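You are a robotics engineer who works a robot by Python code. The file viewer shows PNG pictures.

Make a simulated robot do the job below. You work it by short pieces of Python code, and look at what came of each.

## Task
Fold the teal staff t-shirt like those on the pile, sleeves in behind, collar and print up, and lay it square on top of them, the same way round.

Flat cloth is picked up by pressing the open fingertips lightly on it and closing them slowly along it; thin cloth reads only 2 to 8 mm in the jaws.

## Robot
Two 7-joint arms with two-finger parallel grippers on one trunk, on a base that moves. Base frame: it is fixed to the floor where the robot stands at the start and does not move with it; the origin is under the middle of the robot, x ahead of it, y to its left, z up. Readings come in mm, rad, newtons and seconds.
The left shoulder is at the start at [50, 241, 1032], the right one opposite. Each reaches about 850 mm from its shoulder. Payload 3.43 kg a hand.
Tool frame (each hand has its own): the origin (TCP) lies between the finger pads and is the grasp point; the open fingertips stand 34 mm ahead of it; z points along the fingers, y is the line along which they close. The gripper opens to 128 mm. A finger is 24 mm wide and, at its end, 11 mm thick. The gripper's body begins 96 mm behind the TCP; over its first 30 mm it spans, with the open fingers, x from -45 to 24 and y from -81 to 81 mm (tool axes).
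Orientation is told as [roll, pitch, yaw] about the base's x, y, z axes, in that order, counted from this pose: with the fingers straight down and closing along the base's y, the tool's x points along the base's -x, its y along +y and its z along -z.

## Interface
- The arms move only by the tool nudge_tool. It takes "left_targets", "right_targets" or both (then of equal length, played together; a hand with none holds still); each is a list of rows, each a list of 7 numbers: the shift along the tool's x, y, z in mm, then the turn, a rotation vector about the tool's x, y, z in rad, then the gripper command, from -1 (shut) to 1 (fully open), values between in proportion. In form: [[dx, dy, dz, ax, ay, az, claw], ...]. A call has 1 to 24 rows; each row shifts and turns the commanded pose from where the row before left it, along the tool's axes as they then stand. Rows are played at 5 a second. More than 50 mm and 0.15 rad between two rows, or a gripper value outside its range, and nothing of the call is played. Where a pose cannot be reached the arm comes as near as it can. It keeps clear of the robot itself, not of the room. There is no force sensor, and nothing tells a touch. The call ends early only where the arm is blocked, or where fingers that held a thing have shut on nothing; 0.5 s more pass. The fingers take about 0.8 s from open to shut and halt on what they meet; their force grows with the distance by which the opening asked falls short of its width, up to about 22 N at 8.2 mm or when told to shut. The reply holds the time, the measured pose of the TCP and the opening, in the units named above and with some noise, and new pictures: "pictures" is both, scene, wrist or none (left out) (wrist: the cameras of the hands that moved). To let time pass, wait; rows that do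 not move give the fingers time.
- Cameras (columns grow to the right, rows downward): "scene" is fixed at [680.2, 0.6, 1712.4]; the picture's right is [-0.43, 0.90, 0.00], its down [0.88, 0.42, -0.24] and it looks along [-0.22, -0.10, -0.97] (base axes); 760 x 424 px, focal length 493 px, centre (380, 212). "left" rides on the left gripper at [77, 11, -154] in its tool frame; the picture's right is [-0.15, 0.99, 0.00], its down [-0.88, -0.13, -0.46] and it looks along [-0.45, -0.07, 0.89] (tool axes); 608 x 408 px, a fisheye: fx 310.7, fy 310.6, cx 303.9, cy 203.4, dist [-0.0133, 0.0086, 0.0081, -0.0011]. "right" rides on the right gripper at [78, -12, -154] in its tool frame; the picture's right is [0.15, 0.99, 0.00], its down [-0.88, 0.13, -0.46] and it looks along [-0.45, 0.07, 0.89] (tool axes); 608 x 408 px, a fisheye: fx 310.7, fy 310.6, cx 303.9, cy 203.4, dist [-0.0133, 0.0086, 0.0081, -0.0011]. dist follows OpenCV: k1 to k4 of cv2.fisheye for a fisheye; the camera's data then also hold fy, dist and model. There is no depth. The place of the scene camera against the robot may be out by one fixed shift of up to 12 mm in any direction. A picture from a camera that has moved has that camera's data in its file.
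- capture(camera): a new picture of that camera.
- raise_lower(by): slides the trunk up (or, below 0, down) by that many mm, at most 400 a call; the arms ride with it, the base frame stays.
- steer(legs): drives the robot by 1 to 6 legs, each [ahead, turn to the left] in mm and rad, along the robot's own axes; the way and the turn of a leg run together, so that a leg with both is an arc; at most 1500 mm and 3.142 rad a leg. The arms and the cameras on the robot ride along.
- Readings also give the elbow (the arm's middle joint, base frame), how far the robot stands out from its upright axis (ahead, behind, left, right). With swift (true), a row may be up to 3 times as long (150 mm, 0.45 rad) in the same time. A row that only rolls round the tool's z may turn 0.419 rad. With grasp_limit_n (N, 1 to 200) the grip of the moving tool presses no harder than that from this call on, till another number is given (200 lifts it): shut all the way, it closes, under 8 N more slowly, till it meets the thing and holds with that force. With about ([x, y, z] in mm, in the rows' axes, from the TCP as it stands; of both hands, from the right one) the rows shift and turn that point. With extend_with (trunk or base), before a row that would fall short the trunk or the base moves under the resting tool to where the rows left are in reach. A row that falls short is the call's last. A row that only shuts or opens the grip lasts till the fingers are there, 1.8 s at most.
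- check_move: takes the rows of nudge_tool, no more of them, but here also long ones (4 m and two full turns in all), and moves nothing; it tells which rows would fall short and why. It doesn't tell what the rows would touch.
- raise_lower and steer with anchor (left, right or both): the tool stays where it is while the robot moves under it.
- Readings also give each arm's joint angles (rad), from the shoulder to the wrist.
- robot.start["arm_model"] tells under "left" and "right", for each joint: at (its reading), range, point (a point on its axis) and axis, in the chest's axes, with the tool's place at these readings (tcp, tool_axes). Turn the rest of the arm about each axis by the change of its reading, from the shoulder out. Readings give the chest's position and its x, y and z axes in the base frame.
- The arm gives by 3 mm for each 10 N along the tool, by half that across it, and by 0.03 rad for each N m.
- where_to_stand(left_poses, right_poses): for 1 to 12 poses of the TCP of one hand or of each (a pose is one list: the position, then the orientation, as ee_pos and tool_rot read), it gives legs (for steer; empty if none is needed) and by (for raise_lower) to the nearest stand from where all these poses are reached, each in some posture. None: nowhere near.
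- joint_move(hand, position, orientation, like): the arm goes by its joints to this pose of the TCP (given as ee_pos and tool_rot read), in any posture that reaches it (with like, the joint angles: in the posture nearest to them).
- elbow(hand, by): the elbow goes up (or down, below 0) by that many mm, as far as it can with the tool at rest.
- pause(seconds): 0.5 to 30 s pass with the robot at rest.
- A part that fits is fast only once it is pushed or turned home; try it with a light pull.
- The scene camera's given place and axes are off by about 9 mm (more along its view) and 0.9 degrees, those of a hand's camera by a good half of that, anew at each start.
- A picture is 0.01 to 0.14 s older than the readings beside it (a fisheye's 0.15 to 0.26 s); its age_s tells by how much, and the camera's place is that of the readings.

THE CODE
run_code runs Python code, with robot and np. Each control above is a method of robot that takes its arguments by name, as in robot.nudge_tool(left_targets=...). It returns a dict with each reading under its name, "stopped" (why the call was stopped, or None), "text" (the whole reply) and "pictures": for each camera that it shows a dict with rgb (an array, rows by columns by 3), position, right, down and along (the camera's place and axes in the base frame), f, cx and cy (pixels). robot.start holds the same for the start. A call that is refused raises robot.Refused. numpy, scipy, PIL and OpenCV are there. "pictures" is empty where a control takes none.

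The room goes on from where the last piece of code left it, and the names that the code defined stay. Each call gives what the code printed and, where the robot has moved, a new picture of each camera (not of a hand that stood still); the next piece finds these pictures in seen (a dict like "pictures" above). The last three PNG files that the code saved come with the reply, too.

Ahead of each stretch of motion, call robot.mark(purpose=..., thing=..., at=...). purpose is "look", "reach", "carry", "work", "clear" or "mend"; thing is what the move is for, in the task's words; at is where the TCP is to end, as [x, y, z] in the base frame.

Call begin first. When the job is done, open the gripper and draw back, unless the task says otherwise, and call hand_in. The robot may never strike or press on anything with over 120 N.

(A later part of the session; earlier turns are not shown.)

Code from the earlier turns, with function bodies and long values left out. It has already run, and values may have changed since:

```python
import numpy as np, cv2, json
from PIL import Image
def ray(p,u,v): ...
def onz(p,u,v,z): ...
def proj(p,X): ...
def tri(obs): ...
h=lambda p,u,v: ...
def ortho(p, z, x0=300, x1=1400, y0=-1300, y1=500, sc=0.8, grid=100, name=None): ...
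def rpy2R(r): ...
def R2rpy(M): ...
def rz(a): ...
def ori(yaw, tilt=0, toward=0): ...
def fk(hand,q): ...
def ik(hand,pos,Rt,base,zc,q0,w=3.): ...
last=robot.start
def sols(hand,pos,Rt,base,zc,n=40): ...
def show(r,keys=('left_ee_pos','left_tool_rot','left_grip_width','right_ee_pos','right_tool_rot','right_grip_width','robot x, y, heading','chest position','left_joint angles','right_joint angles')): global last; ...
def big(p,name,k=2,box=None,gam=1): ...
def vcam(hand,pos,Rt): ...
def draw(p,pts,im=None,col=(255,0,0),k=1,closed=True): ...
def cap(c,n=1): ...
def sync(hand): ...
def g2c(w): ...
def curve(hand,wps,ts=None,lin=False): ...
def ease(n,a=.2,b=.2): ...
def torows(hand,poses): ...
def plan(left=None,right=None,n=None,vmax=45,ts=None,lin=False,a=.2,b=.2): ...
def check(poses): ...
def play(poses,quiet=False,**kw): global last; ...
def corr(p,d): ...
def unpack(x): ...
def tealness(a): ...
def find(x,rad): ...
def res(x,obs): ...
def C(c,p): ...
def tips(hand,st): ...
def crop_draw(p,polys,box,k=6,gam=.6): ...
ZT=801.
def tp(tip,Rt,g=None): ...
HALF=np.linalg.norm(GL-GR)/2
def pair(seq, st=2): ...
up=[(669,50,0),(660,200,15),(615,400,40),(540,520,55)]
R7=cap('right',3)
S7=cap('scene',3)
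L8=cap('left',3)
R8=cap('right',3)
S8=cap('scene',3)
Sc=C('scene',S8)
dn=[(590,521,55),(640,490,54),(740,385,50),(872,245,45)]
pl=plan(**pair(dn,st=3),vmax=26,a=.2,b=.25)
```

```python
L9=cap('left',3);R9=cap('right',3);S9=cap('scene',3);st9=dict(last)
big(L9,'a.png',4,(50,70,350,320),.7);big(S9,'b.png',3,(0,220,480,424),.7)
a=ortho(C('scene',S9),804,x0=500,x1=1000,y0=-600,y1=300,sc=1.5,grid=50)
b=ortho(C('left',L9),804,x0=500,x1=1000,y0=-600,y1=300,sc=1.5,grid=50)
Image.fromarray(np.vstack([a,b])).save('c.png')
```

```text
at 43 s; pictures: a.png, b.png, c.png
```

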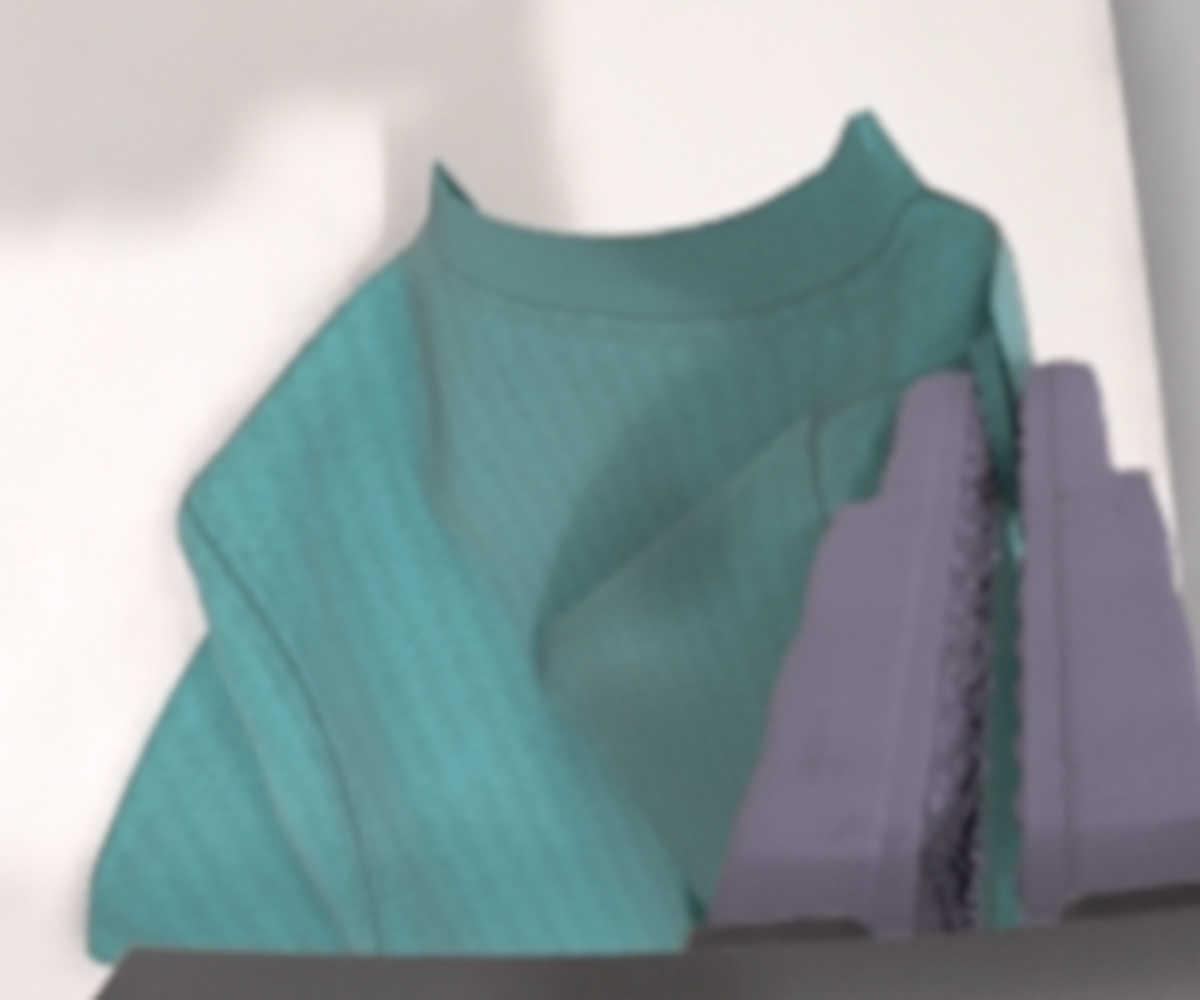

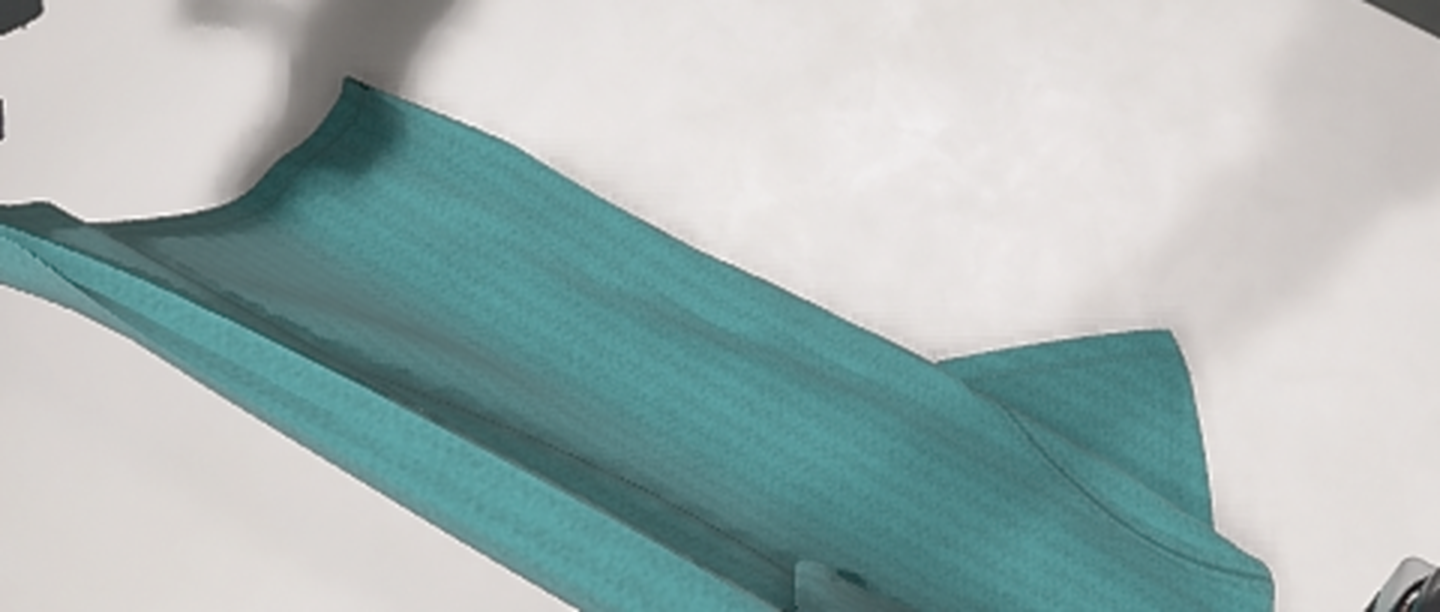

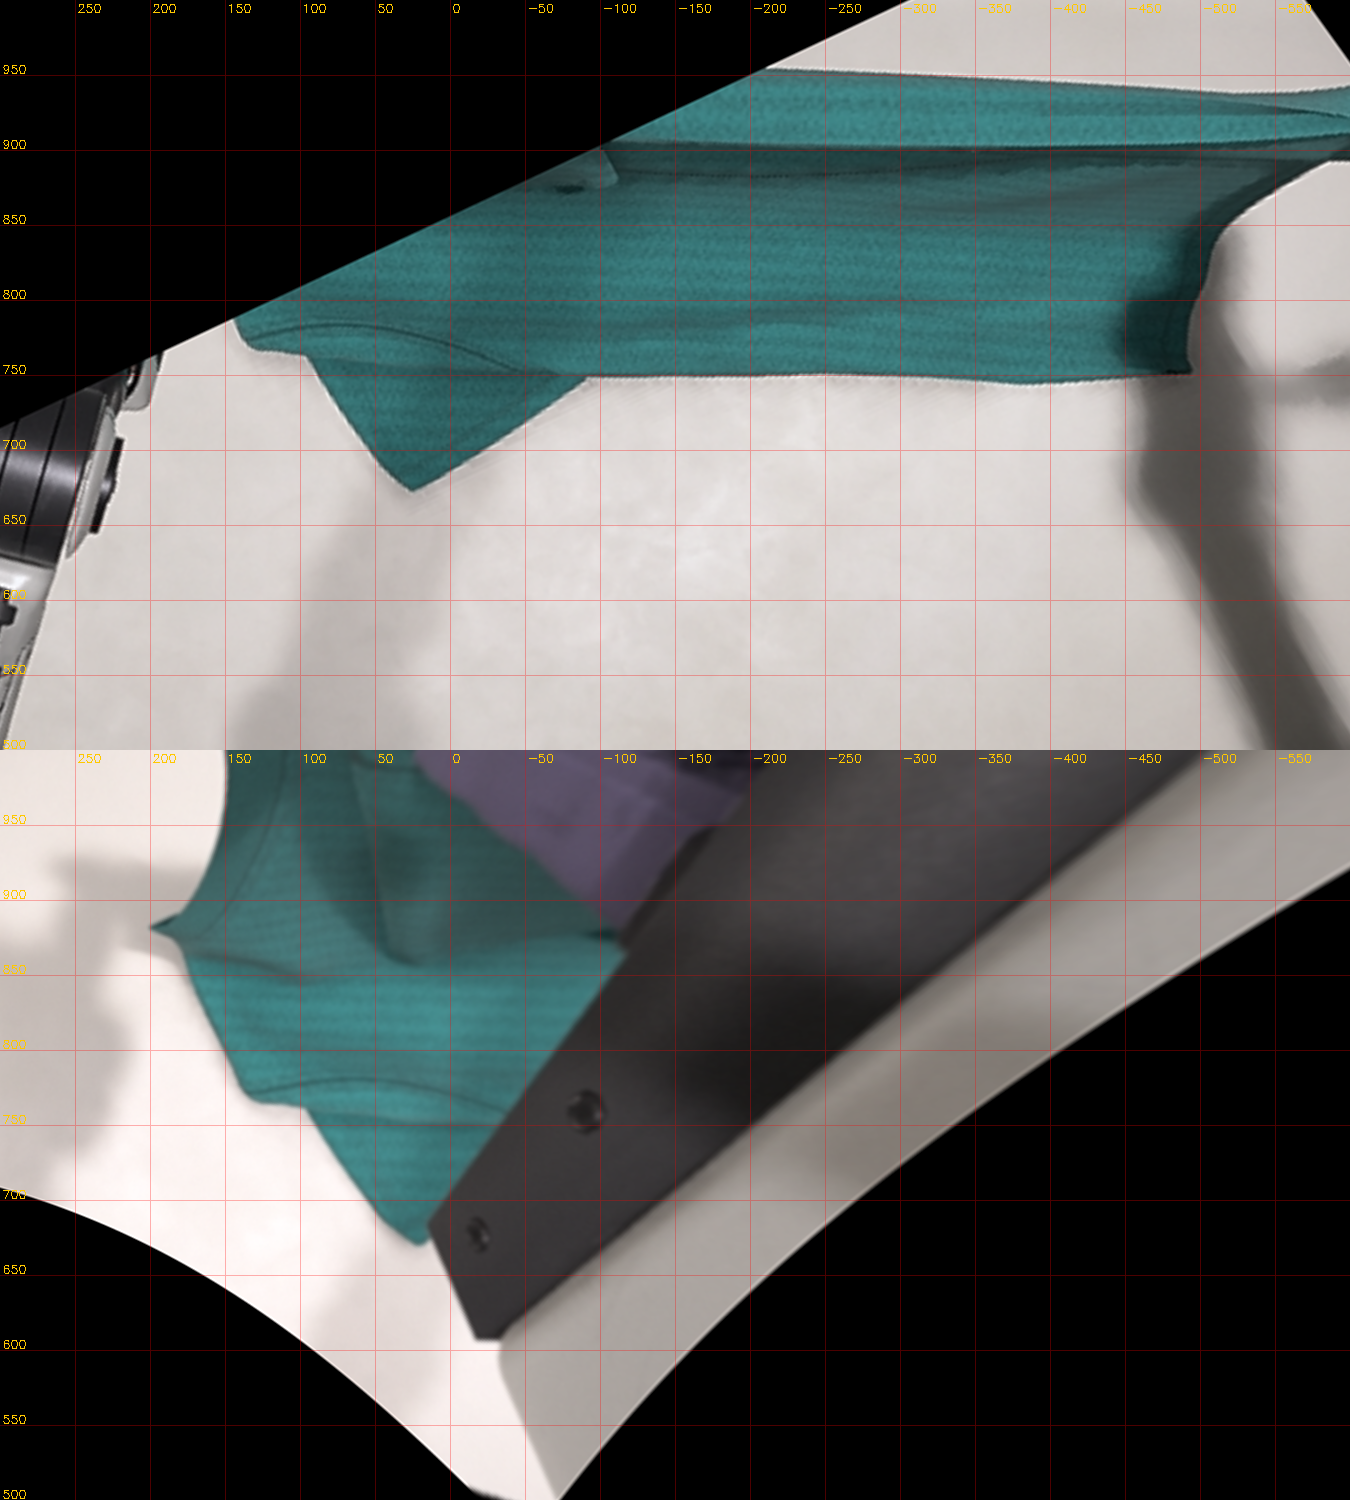

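```python
def pair2(seq,st=3):
    # seq of (x middle, tip height, tilt, yaw deg[, grip])
    l=[];r_=[]
    for s in seq:
        xx,hh,tl,yw=s[:4]; g=s[4] if len(s)>4 else None; Uq=rz(np.radians(yw))
        c=np.array([xx,-165.5,ZT+hh])
        l.append(tp(c+Uq@np.array([0,HALF+st,0]),ori(-90+yw,tl,yw),g)); r_.append(tp(c-Uq@np.array([0,HALF+st,0]),ori(90+yw,tl,yw),g))
    return dict(left=l,right=r_)
pl=plan(**pair2([(812,205,45,-1.2),(602,20,43,-.3)]),vmax=22,a=.15,b=.25); check(pl)
robot.mark(purpose='work',thing='teal staff t-shirt (fold the sides behind)',at=pl['left'][-1][0].round().tolist())
play(pl)
L10=cap('left',3);R10=cap('right',3);S10=cap('scene',3);st10=dict(last)
ortho(C('scene',S10),812,x0=450,x1=1000,y0=-600,y1=300,sc=1.6,grid=50,name='a.png');
```

```text
20 rows; every row is in reach
left [580.8, 150.3, 845.5] err [ 0.3  0.1 -0.4] [-0.    -0.004  0.002] grip 6.5 q [1.66, 1.59, -1.721, 2.417, 0.885, -1.091, -0.513]
right [576.1, -481.8, 845.1] err [-1.1 -0.8 -0.8] [-0.003  0.008 -0.002] grip 5.3 q [1.749, 1.306, -1.819, 2.36, 0.867, -1.127, -0.387]
t 47.7 chest [118.1, -176.0, 1032.2] stopped None
at 48 s; pictures: scene, right, left, a.png
```

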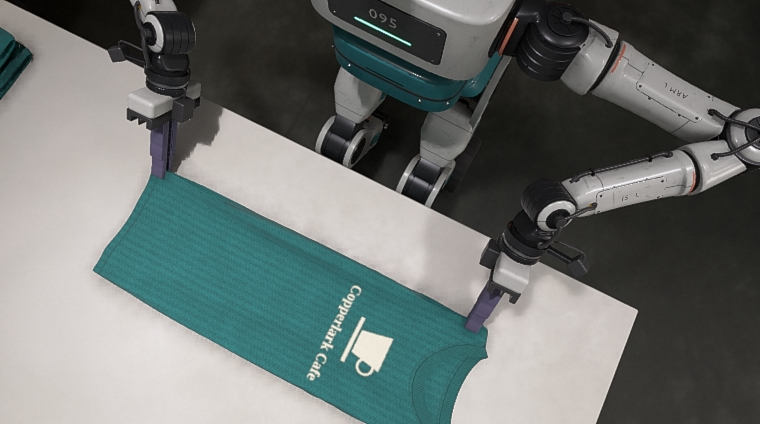

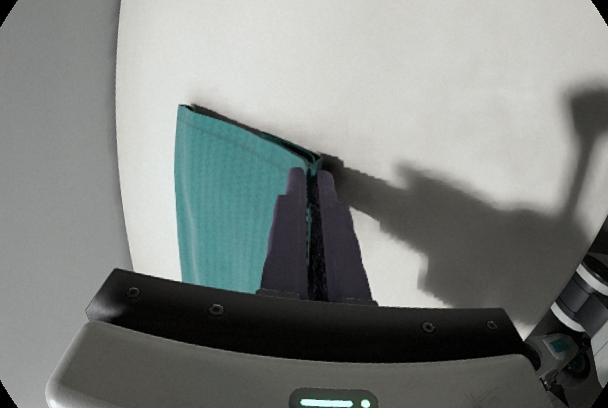

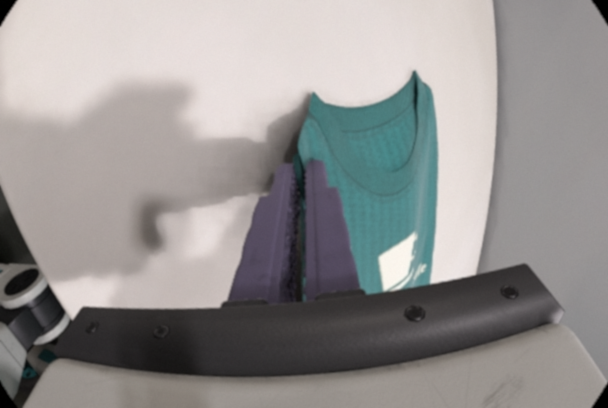

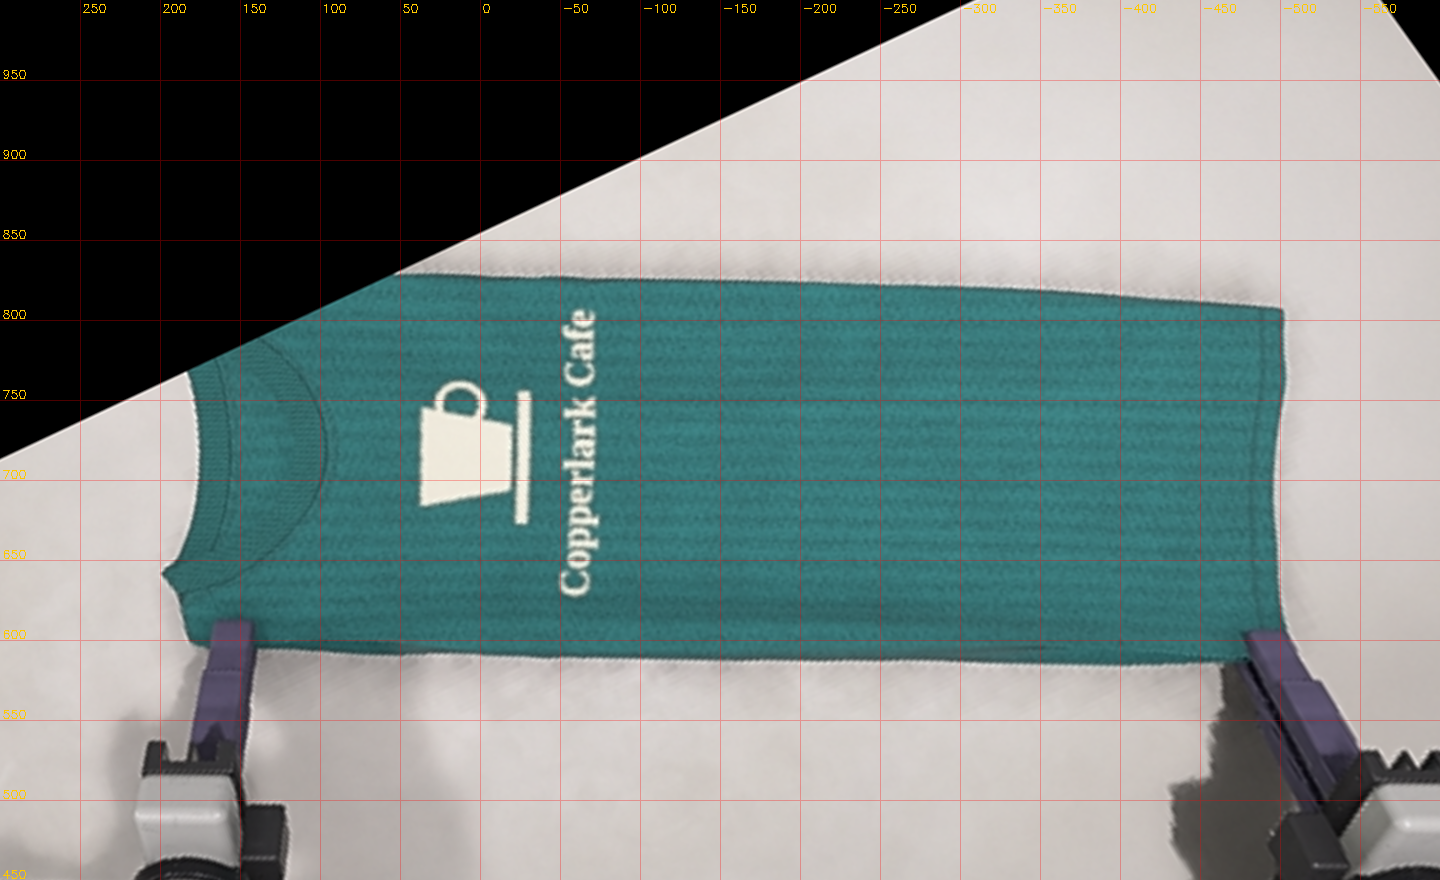

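```python
big(R10,'a.png',7,(160,80,350,230),.55);big(L10,'b.png',5,(260,50,460,300),.7)
Sc=C('scene',S10);Rc=C('right',R10);Lc=C('left',L10)
print(tri([(Sc,93.5,269.5),(Rc,179,105)]), tri([(Sc,488,358),(Lc,313,92)]))
print(onz(Lc,415,70,815))
big(S10,'c.png',3,(70,140,520,424),.8)
```

```text
(array([ 804.9, -498.6,  817. ]), [1.1, 1.1]) (array([641.6, 200.7, 803.8]), [1.7, 1.7])
[773.64123868 201.87864359 815.        ]
at 48 s; pictures: a.png, b.png, c.png
```

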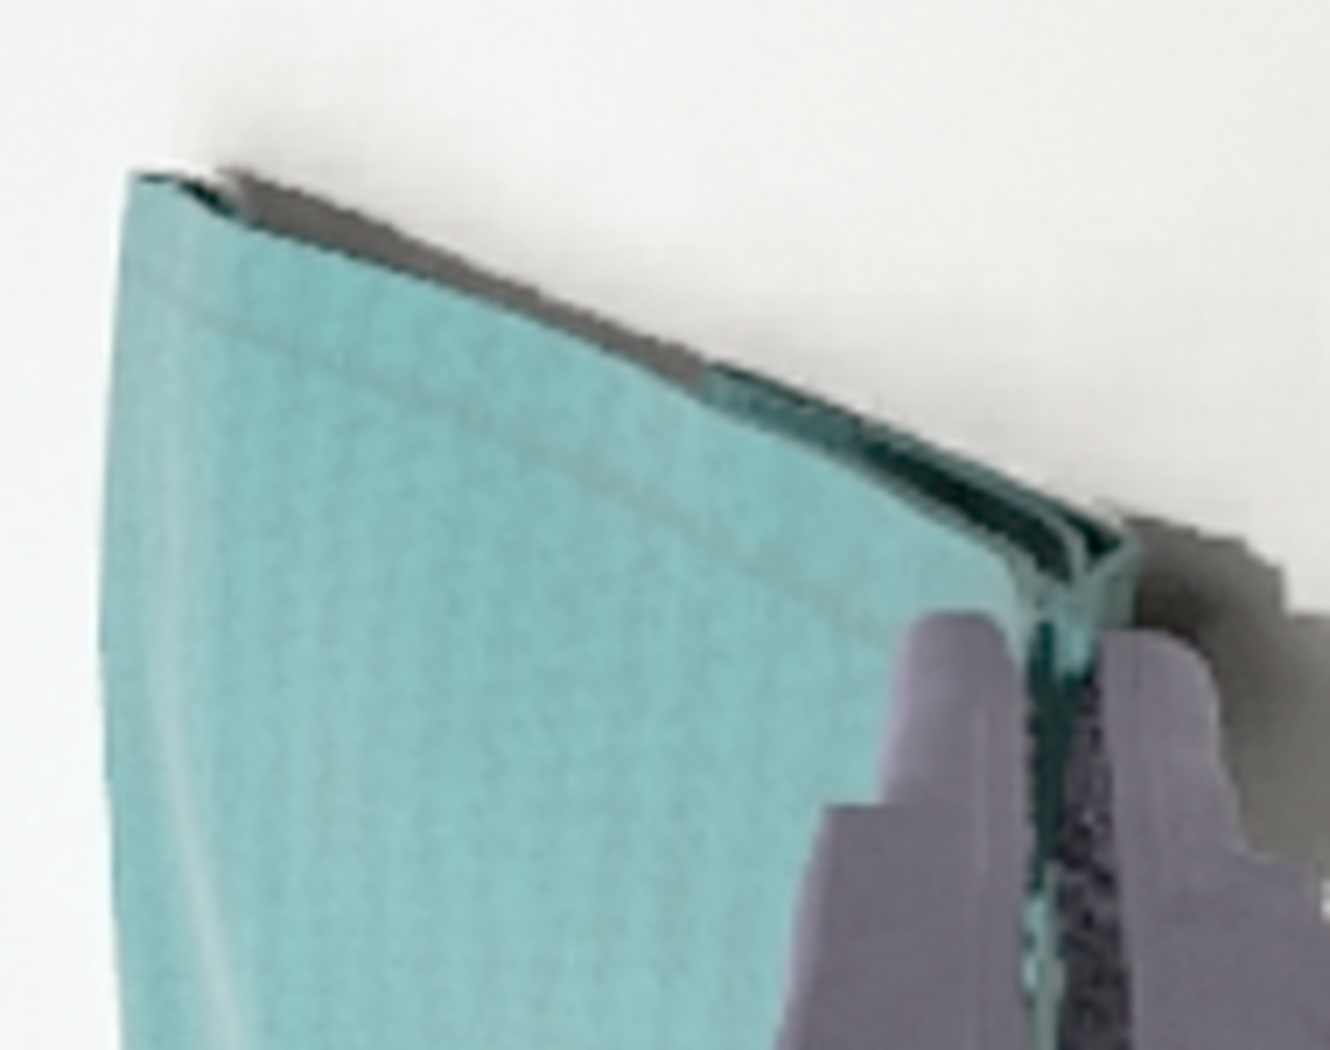

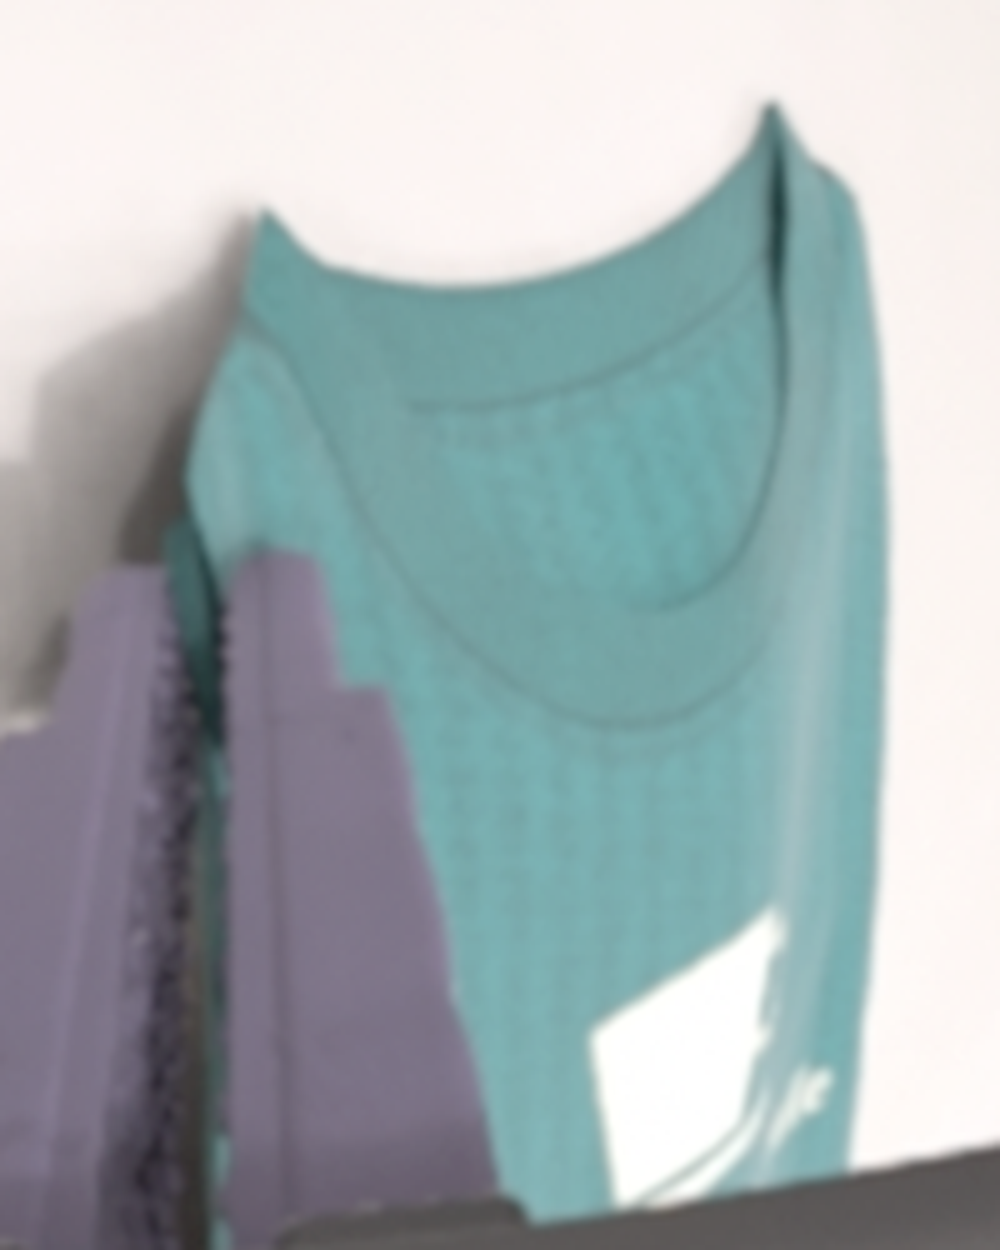

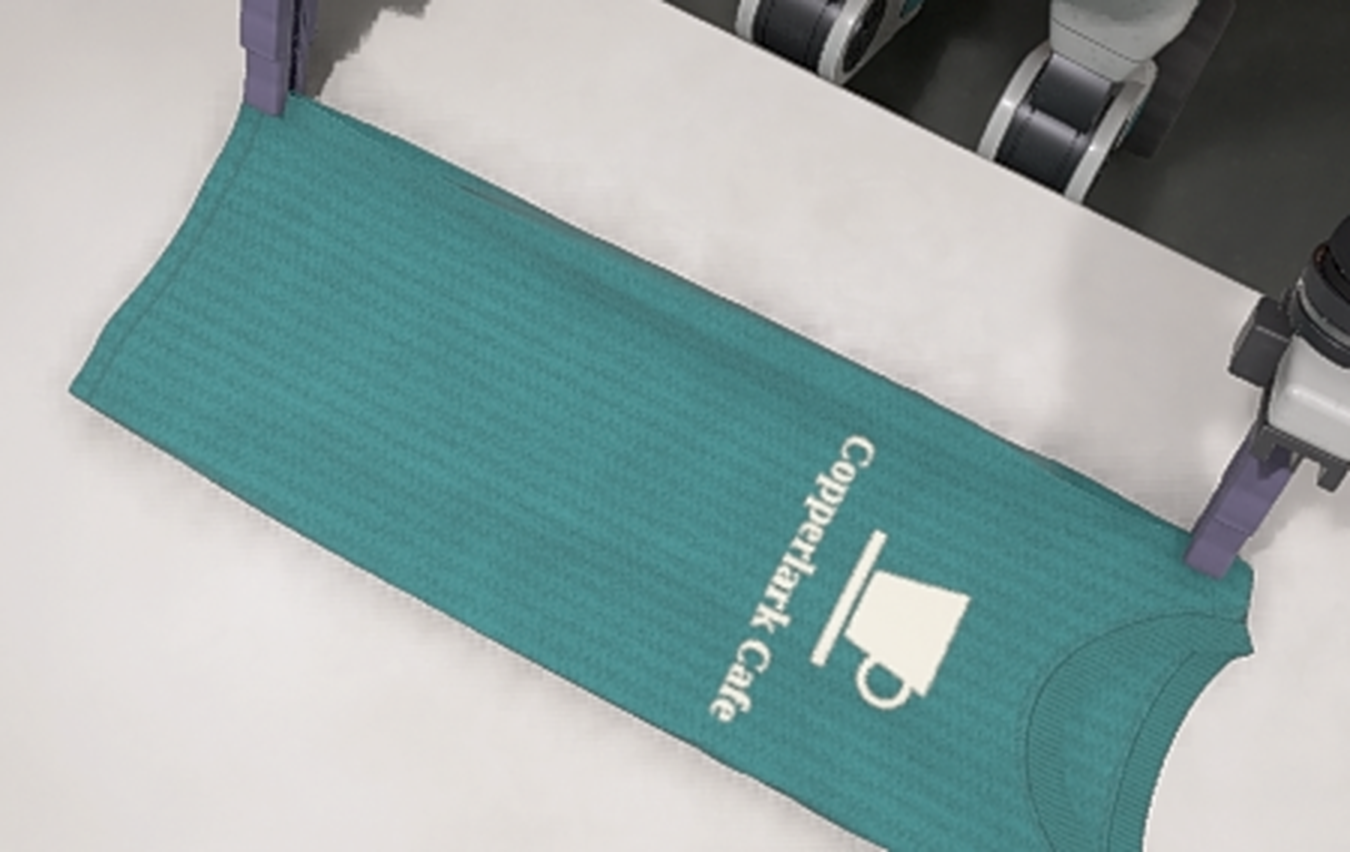

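```python
pl=plan(**pair2([(566,24,35,-1.2)]),n=8,a=.3,b=.3); check(pl)
robot.mark(purpose='work',thing='teal staff t-shirt (set the width of the fold)',at=pl['left'][-1][0].round().tolist())
play(pl)
S11=cap('scene',3)
ortho(C('scene',S11),815,x0=450,x1=1000,y0=-600,y1=300,sc=1.6,grid=50,name='a.png');
def prof(p,z=815,ys=range(150,-520,-50)):
    im=ortho(p,z,x0=430,x1=1000,y0=-600,y1=300,sc=1,grid=0); m=(tealness(im)>.35)&(im.sum(-1)>60)
    for y in ys:
        i=np.where(m[:,300-y])[0]
        if len(i): print(y,1000-i.max(),1000-i.min(),i.max()-i.min(),end=' | ')
    w=(im.min(-1)>190)&(cv2.dilate(m.astype(np.uint8),np.ones((7,7)))>0)&(cv2.morphologyEx(m.astype(np.uint8),cv2.MORPH_CLOSE,np.ones((71,71)))>0)
    i=np.where(w[:,345:380].any(1))[0]; print('\ntext',1000-i.max(),1000-i.min())
prof(C('scene',S10));prof(C('scene',S11))
```

```text
8 rows; every row is in reach
left [553.5, 150.0, 852.5] err [ 0.4 -0.5 -0.4] [0.004 0.002 0.005] grip 6.5 q [1.705, 1.593, -1.644, 2.419, 1.131, -1.234, -0.628]
right [539.6, -481.1, 852.9] err [-0.3 -0.4  0. ] [-0.002  0.005  0.003] grip 5.3 q [1.81, 1.33, -1.765, 2.398, 1.101, -1.257, -0.459]
t 50.0 chest [118.1, -176.0, 1032.2] stopped None
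150 614 784 170 | 100 595 807 212 | 50 594 827 233 | 0 594 826 232 | -50 592 826 234 | -100 591 824 233 | -150 591 823 232 | -200 591 822 231 | -250 592 820 228 | -300 594 819 225 | -350 588 817 229 | -400 586 813 227 | -450 588 809 221 | -500 610 768 158 | 
text 630 805
150 583 784 201 | 100 564 794 230 | 50 560 793 233 | 0 560 792 232 | -50 558 791 233 | -100 557 789 232 | -150 556 787 231 | -200 555 786 231 | -250 555 784 229 | -300 556 782 226 | -350 549 779 230 | -400 547 774 227 | -450 548 769 221 | -500 569 765 196 | 
text 595 770
at 50 s; pictures: scene, right, left, a.png
```

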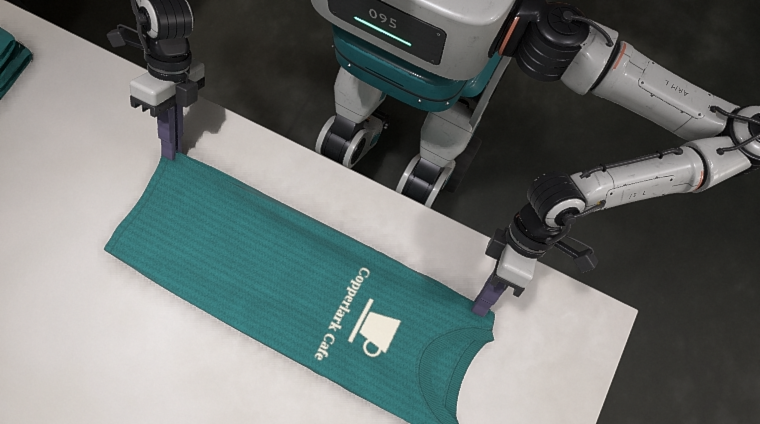

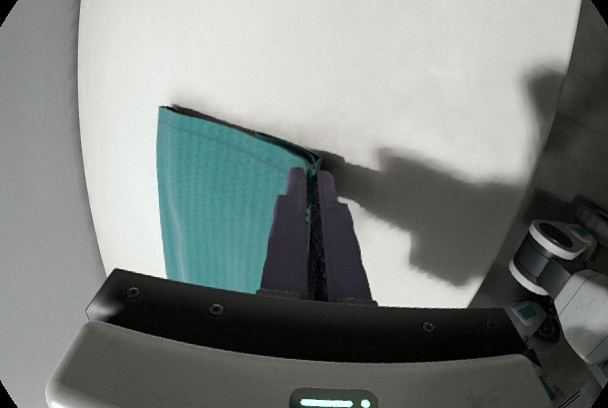

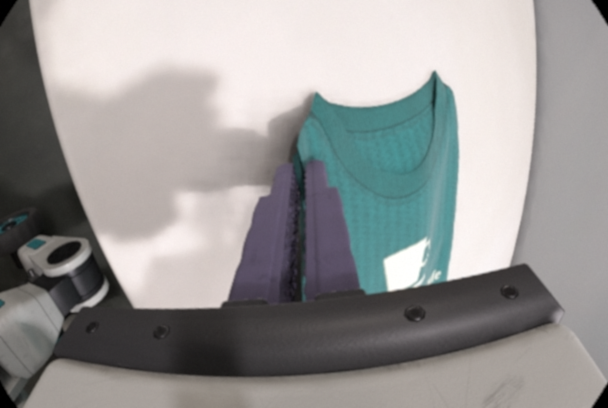

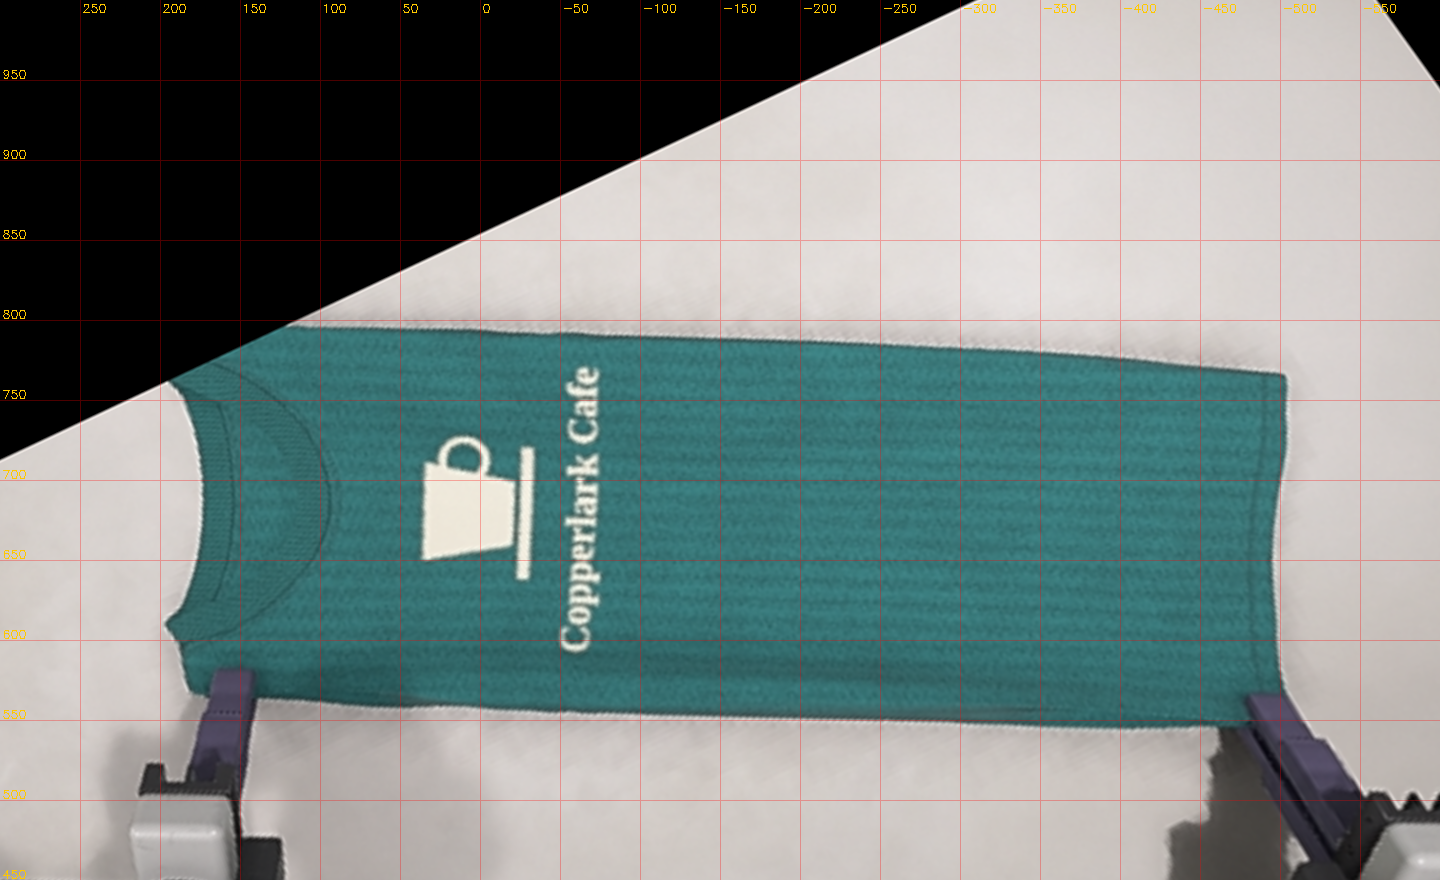

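```python
import time,shutil,os
print(shutil.which('gcc'), shutil.which('cc'), os.cpu_count())
def side(p,y,x0=450,x1=1000,z0=780,z1=1100,sc=1.6,gam=.6):
    H=int((z1-z0)*sc);W=int((x1-x0)*sc)
    zs=z1-(np.arange(H)+.5)/sc; xs=x0+(np.arange(W)+.5)/sc
    Z,X=np.meshgrid(zs,xs,indexing='ij'); uv=proj(p,np.stack([X,np.full_like(X,y),Z],-1)).astype(np.float32)
    im=cv2.remap((255*(p['rgb']/255.)**gam).astype(np.uint8),uv[...,0],uv[...,1],cv2.INTER_CUBIC); ov=im.copy()
    for xx in range(int(np.ceil(x0/50))*50,x1,50): cv2.line(ov,(int((xx-x0)*sc),0),(int((xx-x0)*sc),H),(255,0,0),1);cv2.putText(im,str(xx),(int((xx-x0)*sc),12),0,.4,(255,0,0),1)
    for zz in range(800,z1,50): cv2.line(ov,(0,int((z1-zz)*sc)),(W,int((z1-zz)*sc)),(255,0,0),1);cv2.putText(im,str(zz),(0,int((z1-zz)*sc)),0,.4,(255,0,0),1)
    return cv2.addWeighted(ov,.3,im,.7,0)
Image.fromarray(np.vstack([side(C('scene',S7),-497),side(C('scene',S9),-497),side(C('scene',S10),-497,z1=900)])).save('a.png')
R11=cap('right',3)
Image.fromarray(np.vstack([side(C('right',R7),-497),side(C('right',R9),-497),side(C('right',R11),-497,z1=900)])).save('b.png')
```

```text
None None 2
at 50 s; pictures: a.png, b.png
```

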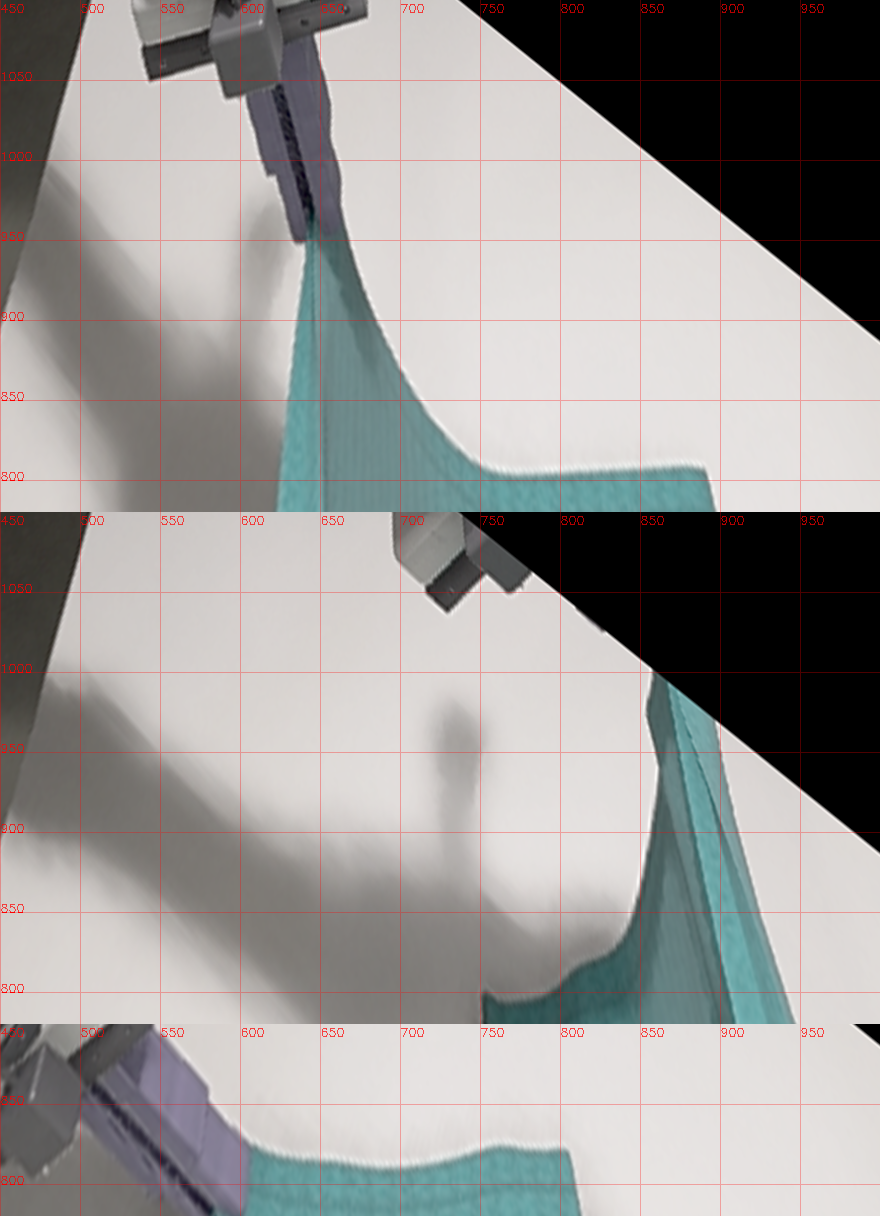

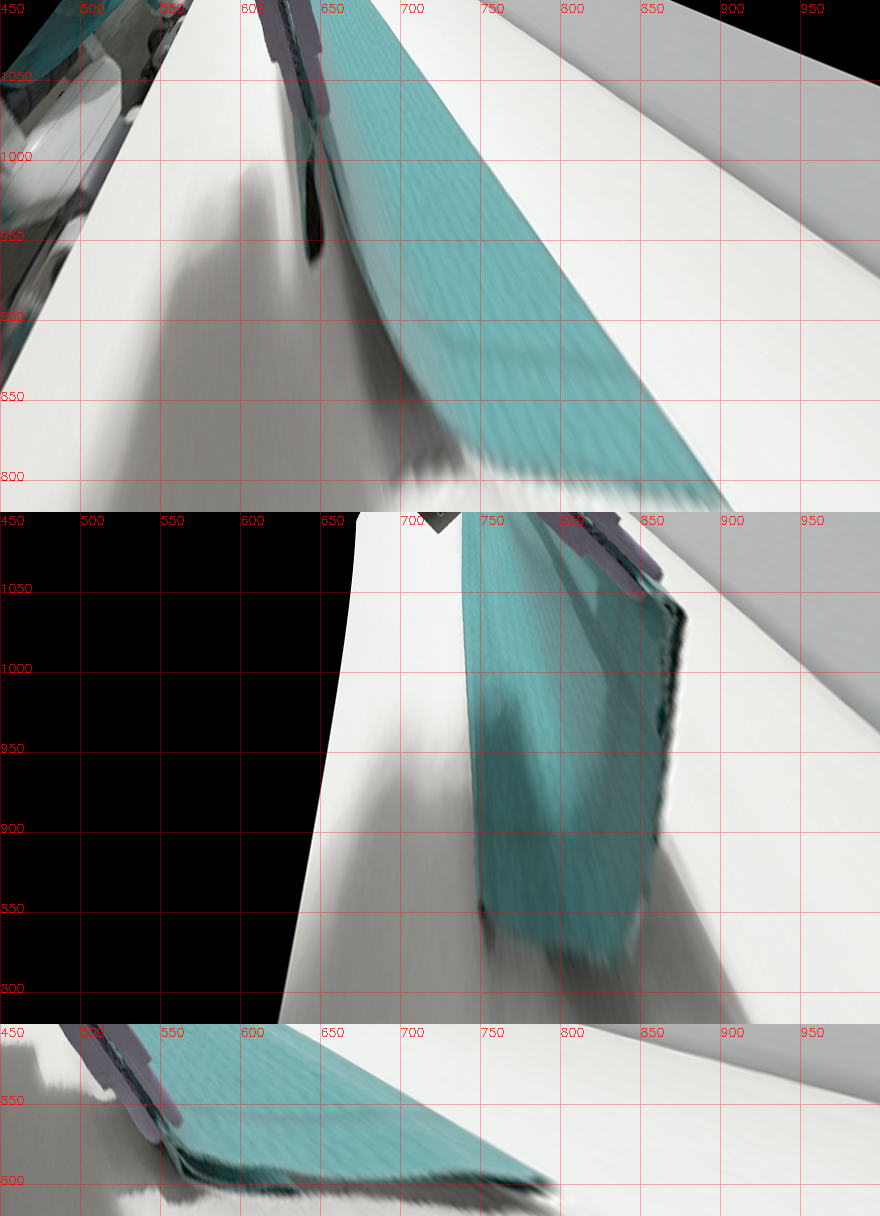

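```python
def sim2d(paths,T,lg,mu,sleeve,dt=4e-4,ds=8.,air=.0,rec=None,init=None,hyst=0.):
    # paths: list of arrays (t,x,h,tilt); hanging start; returns fold position along the cloth at first self-touch
    nb=len(paths); N=63; s=np.arange(N)*ds; g=9810.
    lg=np.broadcast_to(lg,nb).astype(float);mu=np.broadcast_to(mu,nb).astype(float)[:,None];sl=np.broadcast_to(sleeve,nb).astype(float)[:,None]
    w=np.where(s<=356,1.,np.maximum(1e-3,sl*(.33-.25*(s-356)/140)))*np.ones((nb,1)); m=w*ds
    tt=np.arange(0,T,dt); HP=np.stack([np.stack([np.interp(tt,p[:,0],p[:,k]) for k in(1,2,3)],1) for p in paths],1)
    ker=np.ones(300)/300
    from scipy.ndimage import uniform_filter1d
    HP=uniform_filter1d(HP,400,axis=0,mode='nearest')
    Z=np.zeros((nb,N),complex)
    for b in range(nb):
        x0,h0=HP[0,b,:2]; r=35; v=h0-r
        th=np.clip((s[:-1]+ds/2-v)/r,0,np.pi/2); Z[b]=x0+1j*(h0+1.5)+np.r_[0,np.cumsum(ds*(-np.sin(th)-1j*np.cos(th)))]
    Vv=np.zeros_like(Z); wl=np.minimum(w[:,1:],w[:,:-1]); wb=np.minimum(wl[:,1:],wl[:,:-1])
    EA=g*15000*wl; Bq=(g*lg**3)[:,None]*wb/ds
    done=np.full(nb,np.nan); info=[None]*nb; prev=None; frames=[]; fr=np.zeros((nb,N-2))
    I,J=np.triu_indices(N,9); keep=J<=46; I,J=I[keep],J[keep]
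    for k in range(len(tt)):
        Z[:,0]=HP[k,:,0]+1j*(HP[k,:,1]+1.5)
        e=Z[:,1:]-Z[:,:-1]; l=np.abs(e); u=e/l; dv=Vv[:,1:]-Vv[:,:-1]
        f=(EA*((l-ds)/ds+1.5e-4*(dv*u.conj()).real/ds))*u
        ang=np.angle(u[:,1:]*u[:,:-1].conj()); da=0*ang if prev is None else ang-prev; prev=ang
        fr=np.clip(fr+da,-hyst,hyst)
        M=Bq*(ang+fr+2.5e-3*da/dt); Me=np.zeros((nb,N-1)); Me[:,1:]-=M; Me[:,:-1]+=M
        f=f-Me/l*1j*u
        F=np.zeros_like(Z); F[:,:-1]+=f; F[:,1:]-=f
        A=F/m-1j*g-.8*Vv
        if air: 
            un=1j*np.c_[u,u[:,-1:]]; vn=(Vv*un.conj()).real; A-=air*np.abs(vn)*vn*un
        Vv+=A*dt
        vz=Vv.imag; need=np.maximum(0,(1.5-Z.imag)/dt*np.where(Z.imag<1.5,.2,1)-vz); vx=Vv.real
        Vv=(vx-np.clip(vx,-mu*need,mu*need))+1j*(vz+need)
        Vv[:,0]=(HP[min(k+1,len(tt)-1),:,0]-HP[k,:,0]+1j*(HP[min(k+1,len(tt)-1),:,1]-HP[k,:,1]))/dt
        Z+=Vv*dt
        if k%25==0:
            D=np.abs(Z[:,I]-Z[:,J]); j=D.argmin(1)
            for b in np.where((D.min(1)<6)&np.isnan(done))[0]:
                done[b]=(I[j[b]]+J[j[b]])/2*ds; info[b]=(round(tt[k],2),Z[b].copy())
            if rec and k%rec==0: frames.append(Z.copy())
            if not np.isnan(done).any(): break
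    return done,info,frames
def drawsim(frames,info,name,cols=4):
    ims=[]
    for b in range(len(info)):
        im=np.full((260,380,3),255,np.uint8)
        P=lambda z:np.stack([(z.real-470)*.8,255-z.imag*.8],1).astype(np.int32)
        for f in frames:
            cv2.polylines(im,[P(f[b][:46])],False,(150,150,150),1)
        if info[b]: cv2.polylines(im,[P(info[b][1][:46])],False,(255,0,0),1)
        cv2.putText(im,str(b),(5,20),0,.6,(0,0,0),1); ims.append(im)
    while len(ims)%cols: ims.append(ims[0]*0)
    Image.fromarray(np.vstack([np.hstack(ims[i:i+cols]) for i in range(0,len(ims),cols)])).save(name)
p0=np.array([[0,850,245,0],[.6,872,245,0],[1,872,245,0],[2,812,205,0],[5,602,20,0]],float)
cases=[(lg,mu,sl) for lg in(15,19) for mu in(.25,.33,.45) for sl in(0,1)]
t0=time.time();d,info,fr=sim2d([p0]*len(cases),5,*np.array(cases).T,rec=1000);print(time.time()-t0)
for c,a,i in zip(cases,d,info): print(c,a,i and (i[0],i[1].real.max().round(),i[1][44].real.round()))
drawsim(fr,info,'a.png')
```

```text
0.79164719581604
(15, 0.25, 0) 224.0 (np.float64(2.52), np.float64(854.0), np.float64(729.0))
(15, 0.25, 1) 224.0 (np.float64(2.52), np.float64(854.0), np.float64(729.0))
(15, 0.33, 0) 224.0 (np.float64(2.52), np.float64(854.0), np.float64(729.0))
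(15, 0.33, 1) 224.0 (np.float64(2.52), np.float64(854.0), np.float64(729.0))
(15, 0.45, 0) 224.0 (np.float64(2.52), np.float64(854.0), np.float64(729.0))
(15, 0.45, 1) 224.0 (np.float64(2.52), np.float64(854.0), np.float64(729.0))
(19, 0.25, 0) 224.0 (np.float64(2.71), np.float64(853.0), np.float64(729.0))
(19, 0.25, 1) 224.0 (np.float64(2.71), np.float64(853.0), np.float64(729.0))
(19, 0.33, 0) 224.0 (np.float64(2.71), np.float64(853.0), np.float64(729.0))
(19, 0.33, 1) 224.0 (np.float64(2.71), np.float64(853.0), np.float64(729.0))
(19, 0.45, 0) 224.0 (np.float64(2.71), np.float64(853.0), np.float64(729.0))
(19, 0.45, 1) 224.0 (np.float64(2.71), np.float64(853.0), np.float64(729.0))
at 50 s; pictures: a.png
```

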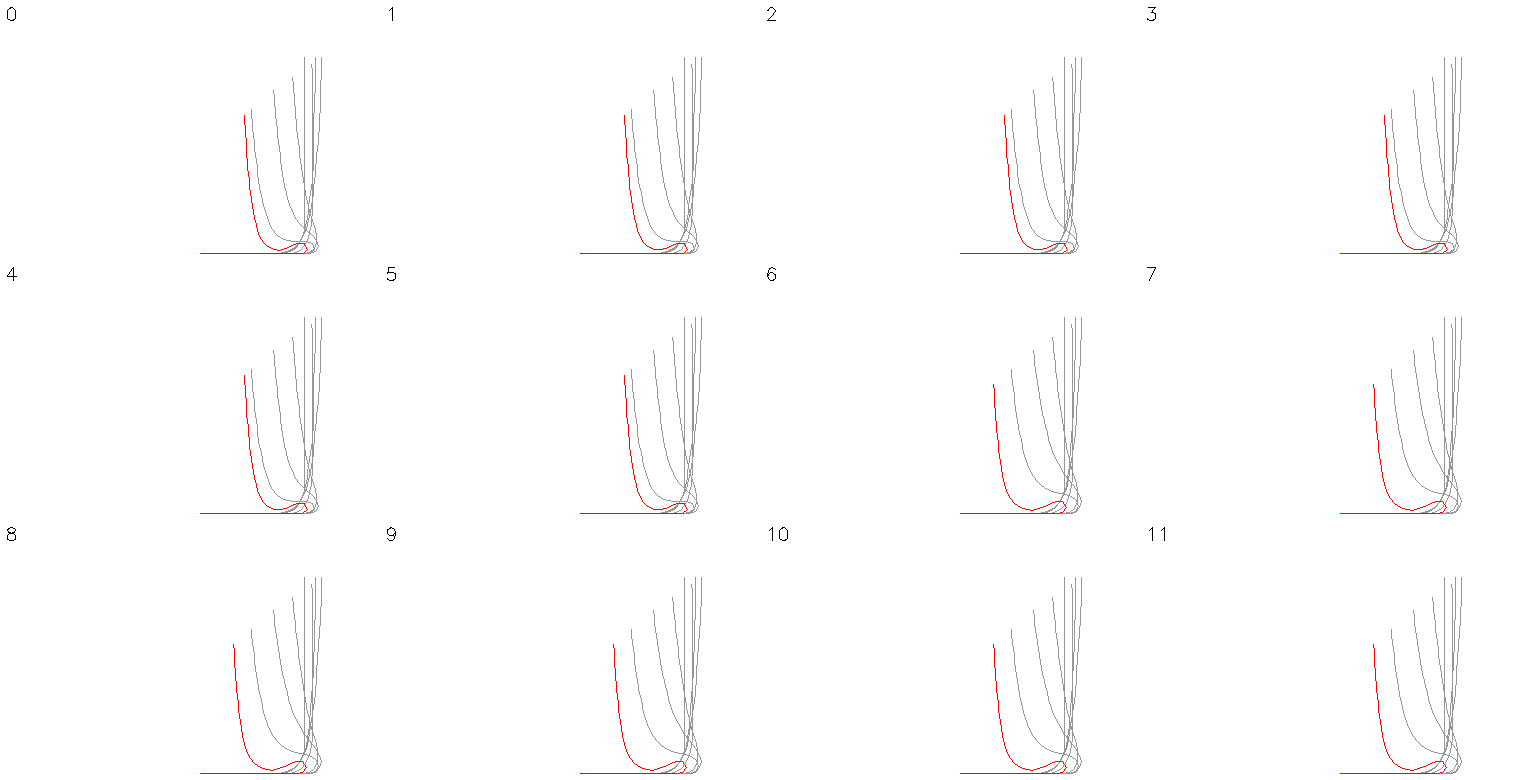

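```python
cases=[(lg,mu,sl) for lg in(19,24) for mu in(.25,.35) for sl in(0,1)]
print(cases)
def mk(h0,dx1,h1,dx2=None,v=100):
    pts=[(872,h0),(872-dx1,h1)]
    pts.append((pts[-1][0]-(h1-10)*1.0,10))
    pts=np.array(pts,float); t=np.r_[0,np.cumsum(np.linalg.norm(np.diff(pts,axis=0),axis=1))/v]+1
    return np.vstack([[0,850,h0,0],[.6,872,h0,0],np.c_[t,pts,np.zeros(len(t))]])
for hy in(0,.06):
  print('hyst',hy)
  d,info,fr=sim2d([p0]*len(cases),5,*np.array(cases).T,hyst=hy);print('old',d)
  for prm in[(245,70,240),(245,110,230),(260,40,245),(260,80,240),(275,40,245),(275,70,235),(275,100,215),(275,60,255),(290,50,240),(290,90,210)]:
    d,info,fr=sim2d([mk(*prm)]*len(cases),5,*np.array(cases).T,hyst=hy)
    print(prm,d,[int(i[1][44].real) if i else None for i in info])
```

```text
[(19, 0.25, 0), (19, 0.25, 1), (19, 0.35, 0), (19, 0.35, 1), (24, 0.25, 0), (24, 0.25, 1), (24, 0.35, 0), (24, 0.35, 1)]
hyst 0
old [224. 224. 224. 224. 224. 224. 224. 224.]
(245, 70, 240) [240. 240. 240. 240. 240. 240. 240. 240.] [728, 728, 728, 728, 728, 728, 728, 728]
(245, 110, 230) [256. 256. 256. 256. 256. 256. 256. 256.] [728, 728, 728, 728, 728, 728, 728, 728]
(260, 40, 245) [236. 236. 236. 236. 236. 236. 236. 236.] [743, 743, 743, 743, 744, 743, 743, 743]
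(260, 80, 240) [252. 252. 252. 252. 252. 252. 252. 252.] [743, 743, 743, 743, 744, 743, 743, 743]
(275, 40, 245) [244. 244. 244. 244. 244. 244. 244. 244.] [759, 758, 758, 758, 759, 759, 759, 758]
(275, 70, 235) [252. 252. 252. 252. 256. 252. 252. 252.] [759, 758, 758, 758, 759, 759, 759, 758]
(275, 100, 215) [260. 256. 256. 256. 260. 260. 260. 260.] [759, 758, 758, 758, 759, 759, 759, 758]
(275, 60, 255) [256. 256. 256. 256. 260. 260. 260. 260.] [759, 758, 758, 758, 759, 759, 759, 758]
(290, 50, 240) [256. 256. 256. 256. 252. 252. 252. 252.] [776, 774, 774, 773, 776, 774, 775, 773]
(290, 90, 210) [260. 260. 260. 260. 260. 260. 260. 256.] [776, 774, 774, 773, 776, 774, 775, 773]
hyst 0.06
old [220. 220. 220. 220. 220. 220. 220. 220.]
(245, 70, 240) [240. 240. 240. 240. 240. 240. 240. 240.] [728, 728, 728, 728, 728, 728, 728, 728]
(245, 110, 230) [252. 252. 252. 252. 252. 252. 252. 252.] [728, 728, 728, 728, 728, 728, 728, 728]
(260, 40, 245) [236. 236. 236. 236. 232. 232. 232. 232.] [743, 743, 743, 743, 744, 743, 743, 743]
(260, 80, 240) [252. 252. 252. 252. 252. 252. 248. 248.] [743, 743, 743, 743, 744, 743, 743, 743]
(275, 40, 245) [244. 244. 244. 244. 240. 240. 240. 240.] [759, 758, 758, 758, 759, 758, 758, 758]
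(275, 70, 235) [252. 252. 252. 252. 252. 252. 252. 252.] [759, 758, 758, 758, 759, 758, 758, 758]
(275, 100, 215) [256. 256. 256. 256. 256. 256. 256. 256.] [759, 758, 758, 758, 759, 758, 758, 758]
(275, 60, 255) [256. 256. 256. 256. 256. 256. 256. 256.] [759, 758, 758, 758, 759, 758, 758, 758]
(290, 50, 240) [252. 252. 252. 252. 252. 252. 252. 252.] [775, 774, 774, 773, 775, 774, 774, 773]
(290, 90, 210) [256. 256. 256. 256. 256. 256. 256. 256.] [775, 774, 774, 773, 775, 774, 774, 773]
at 50 s; pictures: none, as the robot has not moved
```

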